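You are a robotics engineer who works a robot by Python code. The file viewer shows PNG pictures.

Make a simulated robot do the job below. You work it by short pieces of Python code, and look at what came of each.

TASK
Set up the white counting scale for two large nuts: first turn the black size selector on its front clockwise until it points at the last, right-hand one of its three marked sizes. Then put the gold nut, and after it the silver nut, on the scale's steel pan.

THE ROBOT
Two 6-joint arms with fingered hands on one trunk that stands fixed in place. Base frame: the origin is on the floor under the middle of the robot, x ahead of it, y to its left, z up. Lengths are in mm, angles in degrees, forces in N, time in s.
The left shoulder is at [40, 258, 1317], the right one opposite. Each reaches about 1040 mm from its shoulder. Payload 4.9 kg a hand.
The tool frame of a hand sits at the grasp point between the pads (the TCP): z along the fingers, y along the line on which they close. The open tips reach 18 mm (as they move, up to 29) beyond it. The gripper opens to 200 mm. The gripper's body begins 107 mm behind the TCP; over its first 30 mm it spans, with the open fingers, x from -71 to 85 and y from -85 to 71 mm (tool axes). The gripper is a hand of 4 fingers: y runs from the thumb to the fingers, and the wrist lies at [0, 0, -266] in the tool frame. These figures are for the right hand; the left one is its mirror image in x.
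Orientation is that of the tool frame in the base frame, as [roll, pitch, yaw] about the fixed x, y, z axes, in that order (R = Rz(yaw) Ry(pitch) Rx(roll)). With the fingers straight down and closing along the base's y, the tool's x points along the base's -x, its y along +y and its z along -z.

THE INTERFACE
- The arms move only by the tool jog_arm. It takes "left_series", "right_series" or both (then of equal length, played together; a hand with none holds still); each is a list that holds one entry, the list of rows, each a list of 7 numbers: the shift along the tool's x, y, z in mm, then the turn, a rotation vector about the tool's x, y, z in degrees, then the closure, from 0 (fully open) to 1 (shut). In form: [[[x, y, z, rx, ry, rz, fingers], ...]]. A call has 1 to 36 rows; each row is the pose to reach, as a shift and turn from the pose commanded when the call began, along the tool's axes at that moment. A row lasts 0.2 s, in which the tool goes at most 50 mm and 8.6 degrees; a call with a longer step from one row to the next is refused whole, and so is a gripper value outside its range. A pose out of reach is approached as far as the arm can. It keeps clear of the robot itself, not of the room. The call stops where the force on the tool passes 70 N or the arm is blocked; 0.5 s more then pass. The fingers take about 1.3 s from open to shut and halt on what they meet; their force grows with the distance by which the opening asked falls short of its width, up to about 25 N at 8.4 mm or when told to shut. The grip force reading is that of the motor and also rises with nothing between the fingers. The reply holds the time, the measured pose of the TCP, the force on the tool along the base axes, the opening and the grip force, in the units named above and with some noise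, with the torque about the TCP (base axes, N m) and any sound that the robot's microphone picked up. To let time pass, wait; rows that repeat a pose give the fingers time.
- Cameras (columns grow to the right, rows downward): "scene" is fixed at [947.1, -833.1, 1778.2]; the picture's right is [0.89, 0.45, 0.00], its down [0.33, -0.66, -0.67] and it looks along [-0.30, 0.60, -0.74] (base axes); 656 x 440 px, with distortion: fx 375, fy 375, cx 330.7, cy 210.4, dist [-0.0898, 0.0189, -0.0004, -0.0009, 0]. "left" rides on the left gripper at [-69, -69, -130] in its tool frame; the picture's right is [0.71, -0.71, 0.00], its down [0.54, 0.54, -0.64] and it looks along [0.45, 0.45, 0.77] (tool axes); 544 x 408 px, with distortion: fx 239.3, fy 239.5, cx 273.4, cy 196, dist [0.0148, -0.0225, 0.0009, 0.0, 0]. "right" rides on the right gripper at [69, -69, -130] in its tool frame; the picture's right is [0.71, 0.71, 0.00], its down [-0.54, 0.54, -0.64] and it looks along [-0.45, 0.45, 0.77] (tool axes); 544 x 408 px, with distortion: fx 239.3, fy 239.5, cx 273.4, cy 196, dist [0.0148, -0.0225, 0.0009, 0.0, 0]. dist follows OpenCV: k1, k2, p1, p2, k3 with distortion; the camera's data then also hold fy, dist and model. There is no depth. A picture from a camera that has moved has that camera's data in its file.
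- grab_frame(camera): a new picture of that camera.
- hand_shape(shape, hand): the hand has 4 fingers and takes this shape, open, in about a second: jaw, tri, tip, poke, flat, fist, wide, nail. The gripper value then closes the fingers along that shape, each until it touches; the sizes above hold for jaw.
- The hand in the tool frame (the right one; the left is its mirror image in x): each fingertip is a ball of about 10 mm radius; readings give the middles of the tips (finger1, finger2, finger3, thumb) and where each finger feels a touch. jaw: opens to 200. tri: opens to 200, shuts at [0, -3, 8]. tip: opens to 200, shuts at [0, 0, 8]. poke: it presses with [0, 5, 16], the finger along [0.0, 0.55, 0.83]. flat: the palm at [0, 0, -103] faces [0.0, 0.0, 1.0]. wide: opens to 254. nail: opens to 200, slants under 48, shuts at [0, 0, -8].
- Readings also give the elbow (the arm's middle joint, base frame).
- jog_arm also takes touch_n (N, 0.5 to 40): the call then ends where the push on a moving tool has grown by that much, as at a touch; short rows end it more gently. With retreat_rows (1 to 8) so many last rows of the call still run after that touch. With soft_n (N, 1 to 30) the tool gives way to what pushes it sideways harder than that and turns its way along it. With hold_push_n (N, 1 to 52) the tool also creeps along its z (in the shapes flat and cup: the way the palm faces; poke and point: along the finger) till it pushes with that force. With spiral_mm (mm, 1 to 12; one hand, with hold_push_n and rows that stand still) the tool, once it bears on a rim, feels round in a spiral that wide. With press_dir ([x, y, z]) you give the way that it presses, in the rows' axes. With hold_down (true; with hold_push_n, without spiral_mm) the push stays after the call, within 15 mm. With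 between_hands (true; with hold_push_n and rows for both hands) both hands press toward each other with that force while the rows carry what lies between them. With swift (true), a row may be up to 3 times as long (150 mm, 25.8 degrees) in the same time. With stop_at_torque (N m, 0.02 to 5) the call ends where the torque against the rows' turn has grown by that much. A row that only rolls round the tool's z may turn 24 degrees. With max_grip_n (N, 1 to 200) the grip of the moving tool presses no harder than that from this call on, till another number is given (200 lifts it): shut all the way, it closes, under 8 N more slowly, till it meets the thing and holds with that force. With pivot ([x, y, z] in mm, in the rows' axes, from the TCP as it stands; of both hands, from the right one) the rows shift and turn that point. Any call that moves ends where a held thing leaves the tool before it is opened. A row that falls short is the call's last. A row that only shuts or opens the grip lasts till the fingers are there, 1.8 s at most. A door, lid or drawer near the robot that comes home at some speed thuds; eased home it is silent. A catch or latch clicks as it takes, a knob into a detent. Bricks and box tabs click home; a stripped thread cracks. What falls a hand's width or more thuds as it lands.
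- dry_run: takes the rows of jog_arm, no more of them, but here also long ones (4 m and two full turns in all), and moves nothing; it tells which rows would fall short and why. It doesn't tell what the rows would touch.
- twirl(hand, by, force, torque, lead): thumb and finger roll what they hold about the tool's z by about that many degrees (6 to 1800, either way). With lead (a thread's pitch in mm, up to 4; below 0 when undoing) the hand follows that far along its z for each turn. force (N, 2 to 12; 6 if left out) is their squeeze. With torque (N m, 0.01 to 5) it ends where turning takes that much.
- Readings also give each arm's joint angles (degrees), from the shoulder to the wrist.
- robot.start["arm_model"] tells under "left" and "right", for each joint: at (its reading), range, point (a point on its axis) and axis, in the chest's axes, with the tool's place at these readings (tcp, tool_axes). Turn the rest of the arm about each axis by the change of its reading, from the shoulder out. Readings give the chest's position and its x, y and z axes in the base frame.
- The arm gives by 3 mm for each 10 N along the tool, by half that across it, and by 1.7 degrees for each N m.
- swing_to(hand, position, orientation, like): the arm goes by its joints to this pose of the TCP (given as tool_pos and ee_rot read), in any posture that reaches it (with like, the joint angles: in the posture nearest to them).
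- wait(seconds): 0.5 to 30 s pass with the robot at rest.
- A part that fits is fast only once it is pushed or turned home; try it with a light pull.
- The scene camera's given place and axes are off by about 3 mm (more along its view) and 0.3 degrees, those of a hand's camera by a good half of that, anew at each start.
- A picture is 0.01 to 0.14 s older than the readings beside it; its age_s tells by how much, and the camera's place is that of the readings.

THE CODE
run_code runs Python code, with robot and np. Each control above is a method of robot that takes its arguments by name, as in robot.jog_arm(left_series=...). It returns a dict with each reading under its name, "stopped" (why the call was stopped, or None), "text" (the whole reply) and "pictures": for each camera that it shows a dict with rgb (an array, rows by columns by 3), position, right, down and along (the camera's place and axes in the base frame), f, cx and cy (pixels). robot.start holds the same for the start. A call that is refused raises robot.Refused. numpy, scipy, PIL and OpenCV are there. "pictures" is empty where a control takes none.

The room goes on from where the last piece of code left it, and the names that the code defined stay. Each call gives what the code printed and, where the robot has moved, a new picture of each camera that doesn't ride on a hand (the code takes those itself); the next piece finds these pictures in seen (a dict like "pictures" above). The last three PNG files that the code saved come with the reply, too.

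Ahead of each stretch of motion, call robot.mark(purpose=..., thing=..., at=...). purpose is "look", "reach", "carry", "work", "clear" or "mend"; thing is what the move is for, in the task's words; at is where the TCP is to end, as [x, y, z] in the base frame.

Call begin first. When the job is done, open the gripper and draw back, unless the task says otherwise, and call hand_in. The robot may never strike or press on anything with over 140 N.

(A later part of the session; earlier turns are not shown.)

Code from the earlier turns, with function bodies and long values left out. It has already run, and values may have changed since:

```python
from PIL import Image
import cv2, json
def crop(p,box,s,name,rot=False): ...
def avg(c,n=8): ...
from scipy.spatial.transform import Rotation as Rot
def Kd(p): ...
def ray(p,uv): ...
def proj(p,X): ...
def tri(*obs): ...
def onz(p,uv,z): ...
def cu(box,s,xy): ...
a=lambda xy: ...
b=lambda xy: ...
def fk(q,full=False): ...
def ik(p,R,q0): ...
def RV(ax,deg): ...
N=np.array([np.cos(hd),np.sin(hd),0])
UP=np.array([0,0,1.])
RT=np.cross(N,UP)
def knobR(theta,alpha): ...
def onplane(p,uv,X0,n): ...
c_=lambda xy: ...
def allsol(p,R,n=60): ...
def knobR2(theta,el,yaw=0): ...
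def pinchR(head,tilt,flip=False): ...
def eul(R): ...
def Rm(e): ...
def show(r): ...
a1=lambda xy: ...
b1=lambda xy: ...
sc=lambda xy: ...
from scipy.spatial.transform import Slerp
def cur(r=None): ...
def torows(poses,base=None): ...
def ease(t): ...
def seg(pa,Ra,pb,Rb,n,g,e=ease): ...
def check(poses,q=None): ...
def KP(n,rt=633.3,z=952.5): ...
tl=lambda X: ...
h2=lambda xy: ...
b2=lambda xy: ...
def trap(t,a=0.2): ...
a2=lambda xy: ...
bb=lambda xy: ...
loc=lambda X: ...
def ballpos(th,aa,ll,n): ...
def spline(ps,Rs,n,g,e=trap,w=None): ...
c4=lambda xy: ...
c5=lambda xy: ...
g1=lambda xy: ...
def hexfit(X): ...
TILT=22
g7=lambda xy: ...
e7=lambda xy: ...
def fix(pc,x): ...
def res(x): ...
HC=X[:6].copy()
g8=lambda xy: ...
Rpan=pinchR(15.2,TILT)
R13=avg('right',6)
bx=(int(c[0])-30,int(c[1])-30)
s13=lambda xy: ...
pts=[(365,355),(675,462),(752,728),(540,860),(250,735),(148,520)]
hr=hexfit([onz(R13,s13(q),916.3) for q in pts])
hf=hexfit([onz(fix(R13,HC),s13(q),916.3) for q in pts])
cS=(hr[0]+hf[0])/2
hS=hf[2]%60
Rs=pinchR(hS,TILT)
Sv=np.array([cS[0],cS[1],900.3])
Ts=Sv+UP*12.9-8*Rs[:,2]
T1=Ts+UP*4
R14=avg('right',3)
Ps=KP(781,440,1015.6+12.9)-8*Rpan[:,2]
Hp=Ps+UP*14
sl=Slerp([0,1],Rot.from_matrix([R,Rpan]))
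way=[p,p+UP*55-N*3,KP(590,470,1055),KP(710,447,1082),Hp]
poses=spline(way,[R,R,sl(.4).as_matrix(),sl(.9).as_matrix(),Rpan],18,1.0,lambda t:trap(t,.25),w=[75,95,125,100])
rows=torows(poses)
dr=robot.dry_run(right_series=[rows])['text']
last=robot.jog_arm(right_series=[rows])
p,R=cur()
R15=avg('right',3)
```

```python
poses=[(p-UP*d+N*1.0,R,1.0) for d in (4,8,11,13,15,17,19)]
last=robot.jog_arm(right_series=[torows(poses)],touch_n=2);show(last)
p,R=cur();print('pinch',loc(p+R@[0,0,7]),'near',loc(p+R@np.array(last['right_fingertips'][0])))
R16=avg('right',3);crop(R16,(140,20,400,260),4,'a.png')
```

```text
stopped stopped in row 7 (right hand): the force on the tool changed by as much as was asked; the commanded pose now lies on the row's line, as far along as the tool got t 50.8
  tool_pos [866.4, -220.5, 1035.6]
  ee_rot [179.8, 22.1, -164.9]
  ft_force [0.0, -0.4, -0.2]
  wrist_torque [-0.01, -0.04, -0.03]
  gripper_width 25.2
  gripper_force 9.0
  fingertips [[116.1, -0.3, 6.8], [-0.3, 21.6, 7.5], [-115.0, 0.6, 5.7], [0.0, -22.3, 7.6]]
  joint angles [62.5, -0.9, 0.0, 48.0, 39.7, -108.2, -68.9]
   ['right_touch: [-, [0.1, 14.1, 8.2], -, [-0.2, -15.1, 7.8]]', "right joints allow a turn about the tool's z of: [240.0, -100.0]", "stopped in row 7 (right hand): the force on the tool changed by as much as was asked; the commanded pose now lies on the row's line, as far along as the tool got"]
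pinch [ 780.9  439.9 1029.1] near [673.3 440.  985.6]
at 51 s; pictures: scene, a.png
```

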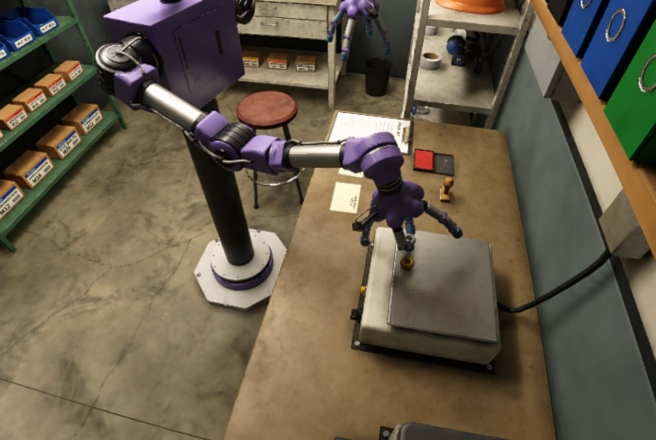

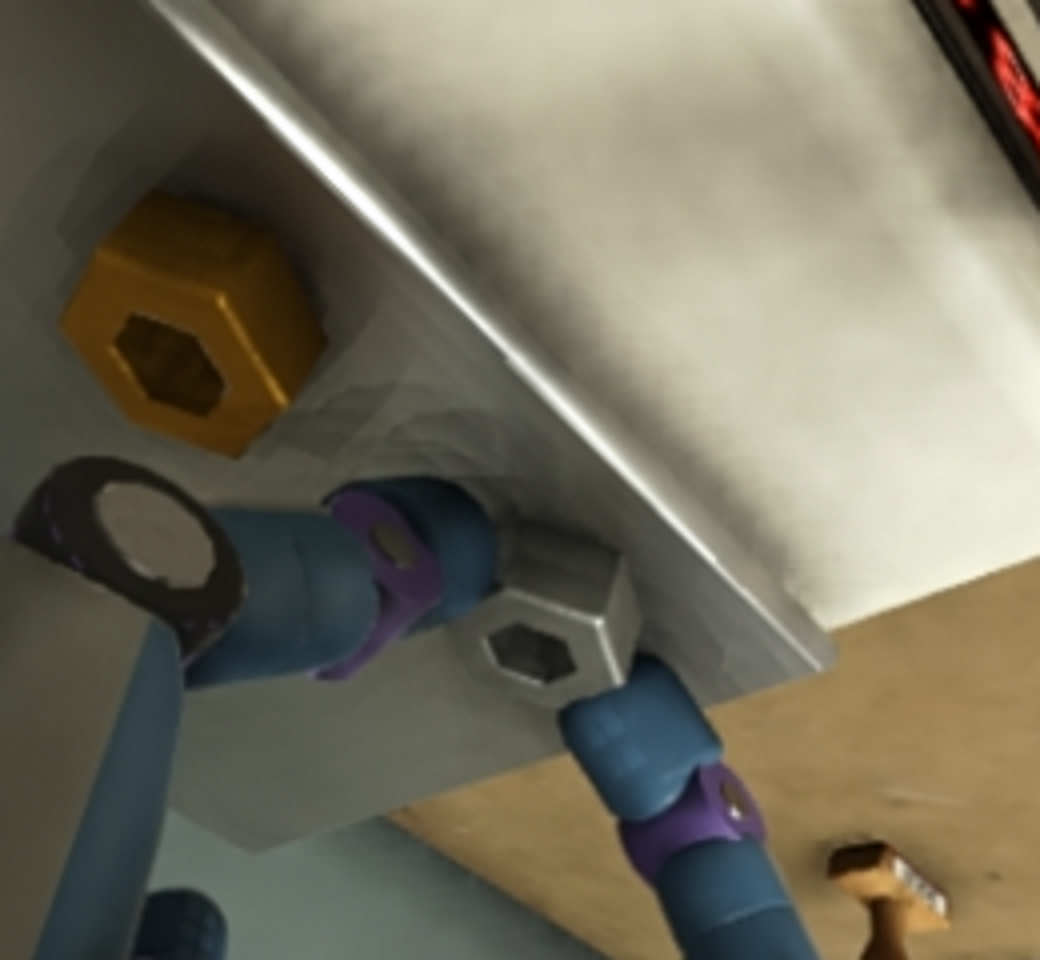

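```python
Re=pinchR(-5,35);Pe=KP(580,560,1140)
def camat(P_,R_):
    q=dict(R16);q['position']=P_+R_@[69,-69,-130]
    q['right']=R_@[.707,.707,0];q['down']=R_@[-.542,.542,-.643];q['along']=R_@[-.455,.455,.766];return q
print(proj(camat(Pe,Re),np.array([KP(662),KP(690,480,970),KP(783,511,1025),KP(781,440,1025)]))*2)
up1=p+UP*36-N*8
poses=[(p,R,0.84),(p+UP*0.5,R,0.785),(p+UP*2,R,0.78)]
sl=Slerp([0,1],Rot.from_matrix([R,Re]))
poses+=spline([p+UP*2,up1,KP(690,485,1120),Pe],[R,R,sl(.5).as_matrix(),Re],14,lambda t:0.78*(1-np.clip((t-0.45)/0.45,0,1)),lambda t:trap(t,.25),w=[50,105,130])
check(poses)
for x in poses[3::2]: print(loc(x[0]),round(x[2],2),'near',loc(x[0]+x[1]@[145,0,-13]))
rows=torows(poses);dr=robot.dry_run(right_series=[rows])['text'];print(dr)
assert 'every row is in reach' in dr
robot.mark(purpose='clear',thing='silver nut',at=[float(v) for v in Pe])
last=robot.jog_arm(right_series=[rows]);show(last)
R17=avg('right',5);crop(R17,(0,0,544,408),2,'a.png')
S17=avg('scene',4);crop(S17,(300,180,520,380),5,'b.png')
```

```text
[[527.7 100.1]
 [696.  272.4]
 [580.6 356.9]
 [652.8 397.4]]
ik worst 0.0 max dq 8.3 end [  38.7   22.     0.   103.4   70.6 -135.4  -30.9]
[ 778.2  439.9 1040.5] 0.78 near [639.  439.7 998. ]
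[ 773.8  439.9 1062.4] 0.78 near [ 634.6  439.7 1019.9]
[ 749.5  449.3 1092.8] 0.78 near [ 612.3  440.6 1044.6]
[ 700.6  478.5 1116.6] 0.69 near [ 567.8  458.1 1060.5]
[ 655.9  506.7 1129.4] 0.45 near [ 528.   476.8 1066.7]
[ 610.7  537.8 1138.1] 0.2 near [ 488.2  499.4 1069.4]
[ 583.5  557.5 1140. ] 0.0 near [ 464.5  514.4 1067.9]
every row is in reach
right fingertips at the last pose, as now bent (base frame): [[616.0, -380.0, 1070.0], [714.0, -367.0, 1135.0], [804.0, -397.0, 1202.0], [710.0, -411.0, 1135.0]]
stopped None t 55.4
  tool_pos [706.0, -387.6, 1141.1]
  ee_rot [-179.8, 34.9, 175.1]
  ft_force [-0.3, -0.3, -0.1]
  wrist_torque [-0.03, 0.02, 0.02]
  gripper_width 196.4
  gripper_force 0.1
  fingertips [[145.0, 0.4, -12.5], [0.1, 109.2, 8.4], [-143.9, 0.5, -10.2], [-0.1, -110.8, 8.7]]
  joint angles [38.9, 21.9, 0.0, 103.4, 70.7, -135.8, -30.8]
   ["right joints allow a turn about the tool's z of: [200.0, -140.0]"]
at 55 s; pictures: scene, a.png, b.png
```

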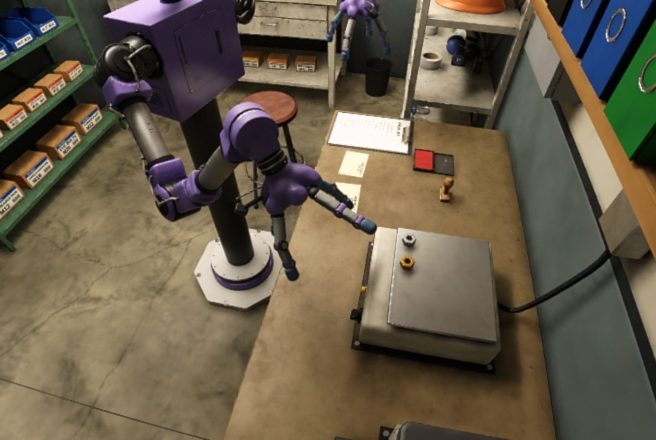

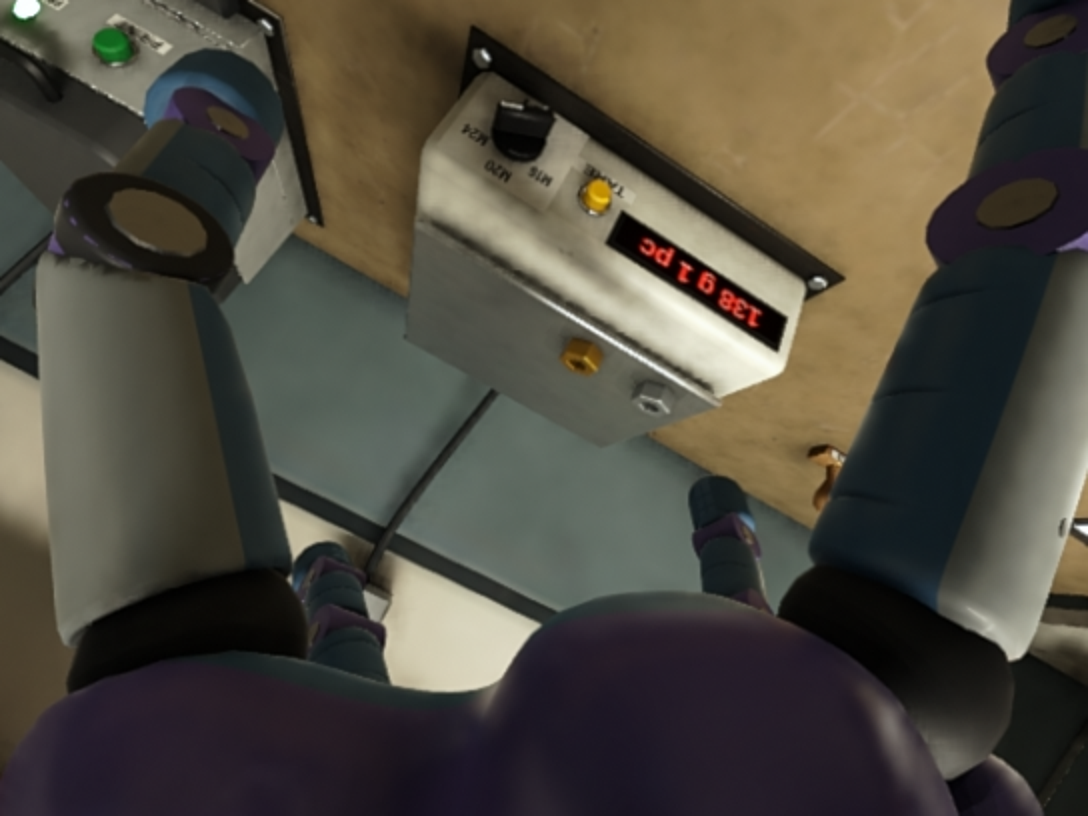

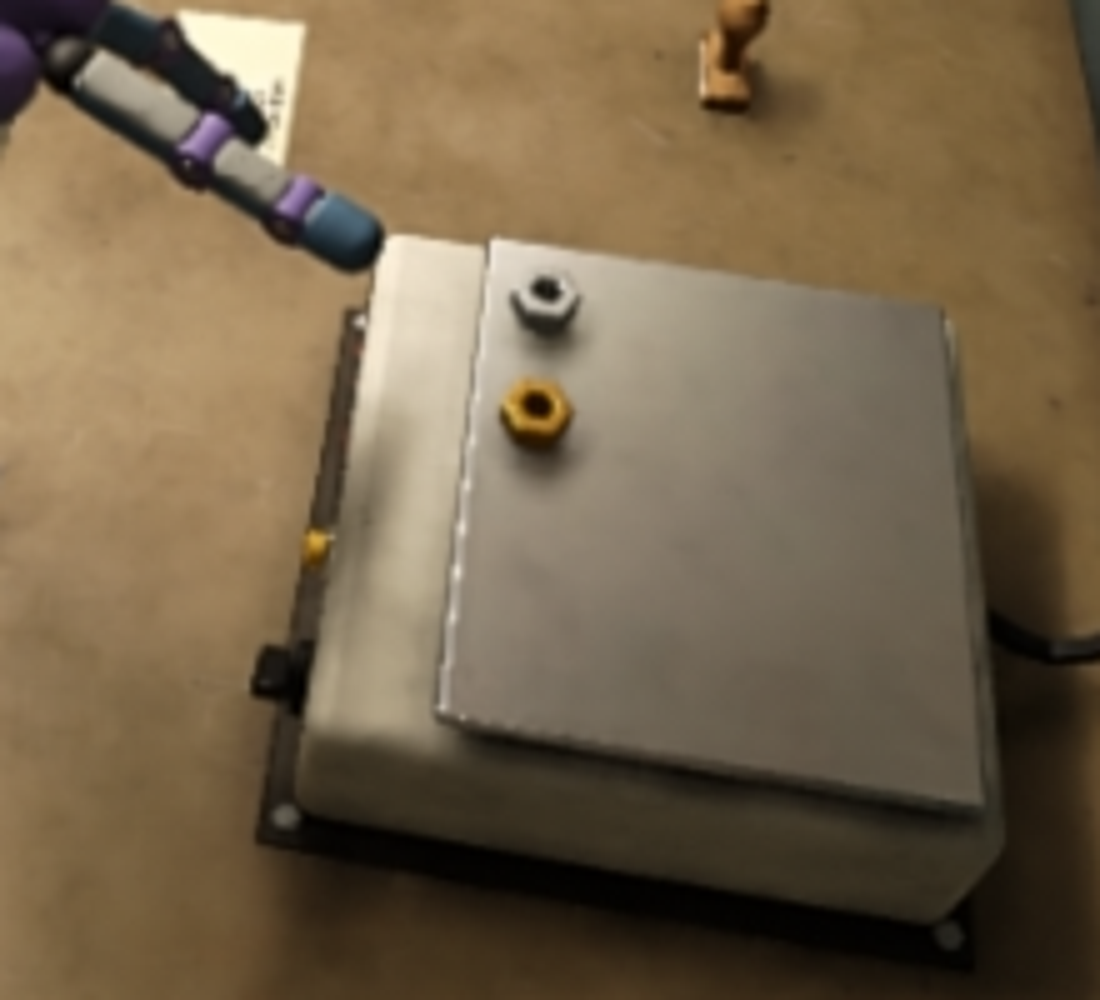

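```python
# rectified view of the panel at the bar's face and at the plate
def rect(pc,n):
    rt,z=np.meshgrid(np.linspace(590,680,720),np.linspace(997,907,720))
    X=N*n+rt[...,None]*RT+z[...,None]*UP
    uv=proj(fix(pc,HC),X.reshape(-1,3)).reshape(720,720,2).astype(np.float32)
    return cv2.remap(pc['rgb'],uv[...,0],uv[...,1],cv2.INTER_CUBIC)
A=rect(R17,663);B=rect(R17,691)
Image.fromarray(np.hstack([A,B])).save('a.png')
im=R17['rgb'].astype(float).mean(2)
sub=im[49:55,249:264];print(sub.round())
```

```text
[[ 53.  54.  55.  49.  50.  51.  51.  50.  47.  47.  46.  44.  42.  31.  27.]
 [ 47.  59.  89.  65.  50.  44.  41.  44.  43.  43.  44.  43.  36.  18.  15.]
 [ 32.  72. 138. 118.  95.  85.  77.  76.  63.  50.  43.  37.  25.  11.  21.]
 [ 15.  46. 102. 115. 120. 124. 134. 138. 123. 106.  97.  85.  45.  13.  20.]
 [ 10.  13.  37.  49.  60.  69.  93. 106. 114. 130. 144. 148.  81.  20.  10.]
 [ 10.  10.  15.  14.  17.  21.  32.  38.  45.  65.  84. 100.  54.  13.   7.]]
at 55 s; pictures: a.png
```

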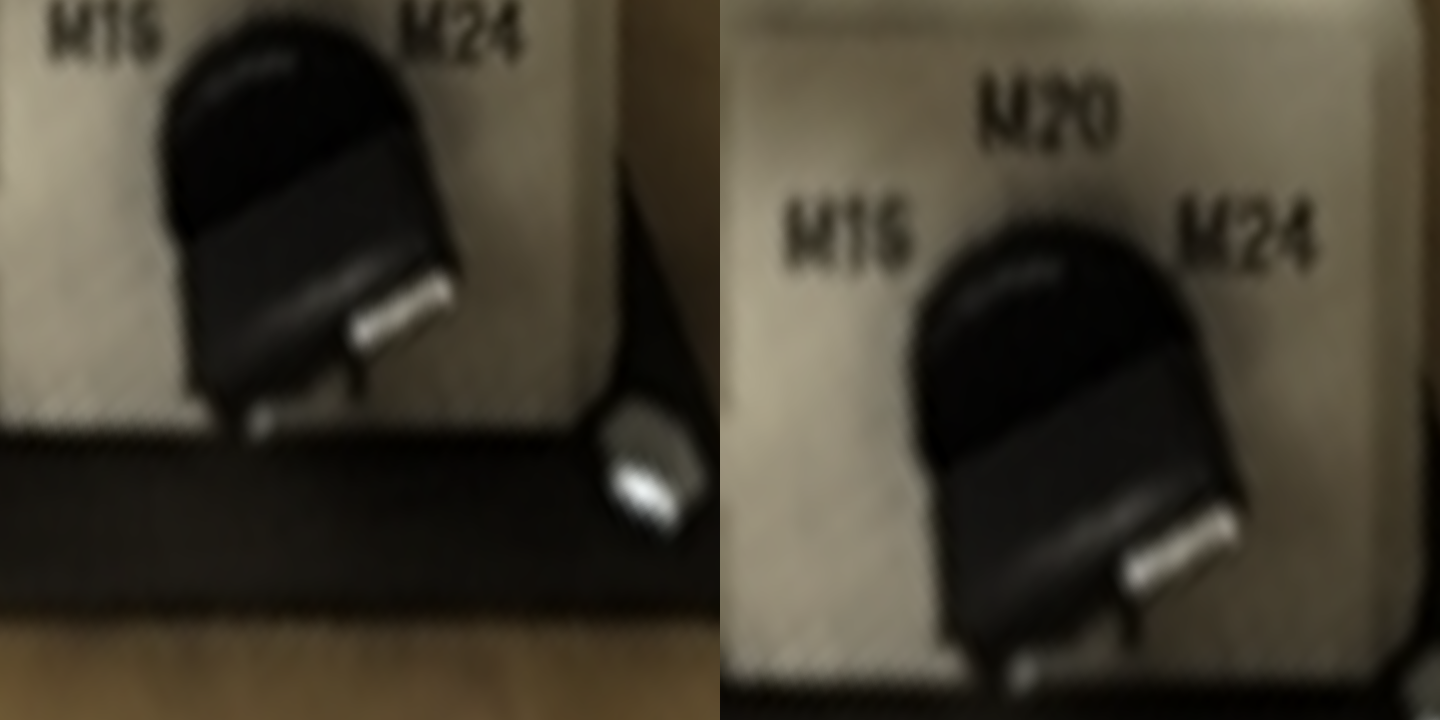

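Request:
hand_in()

```text
Handed in.
```

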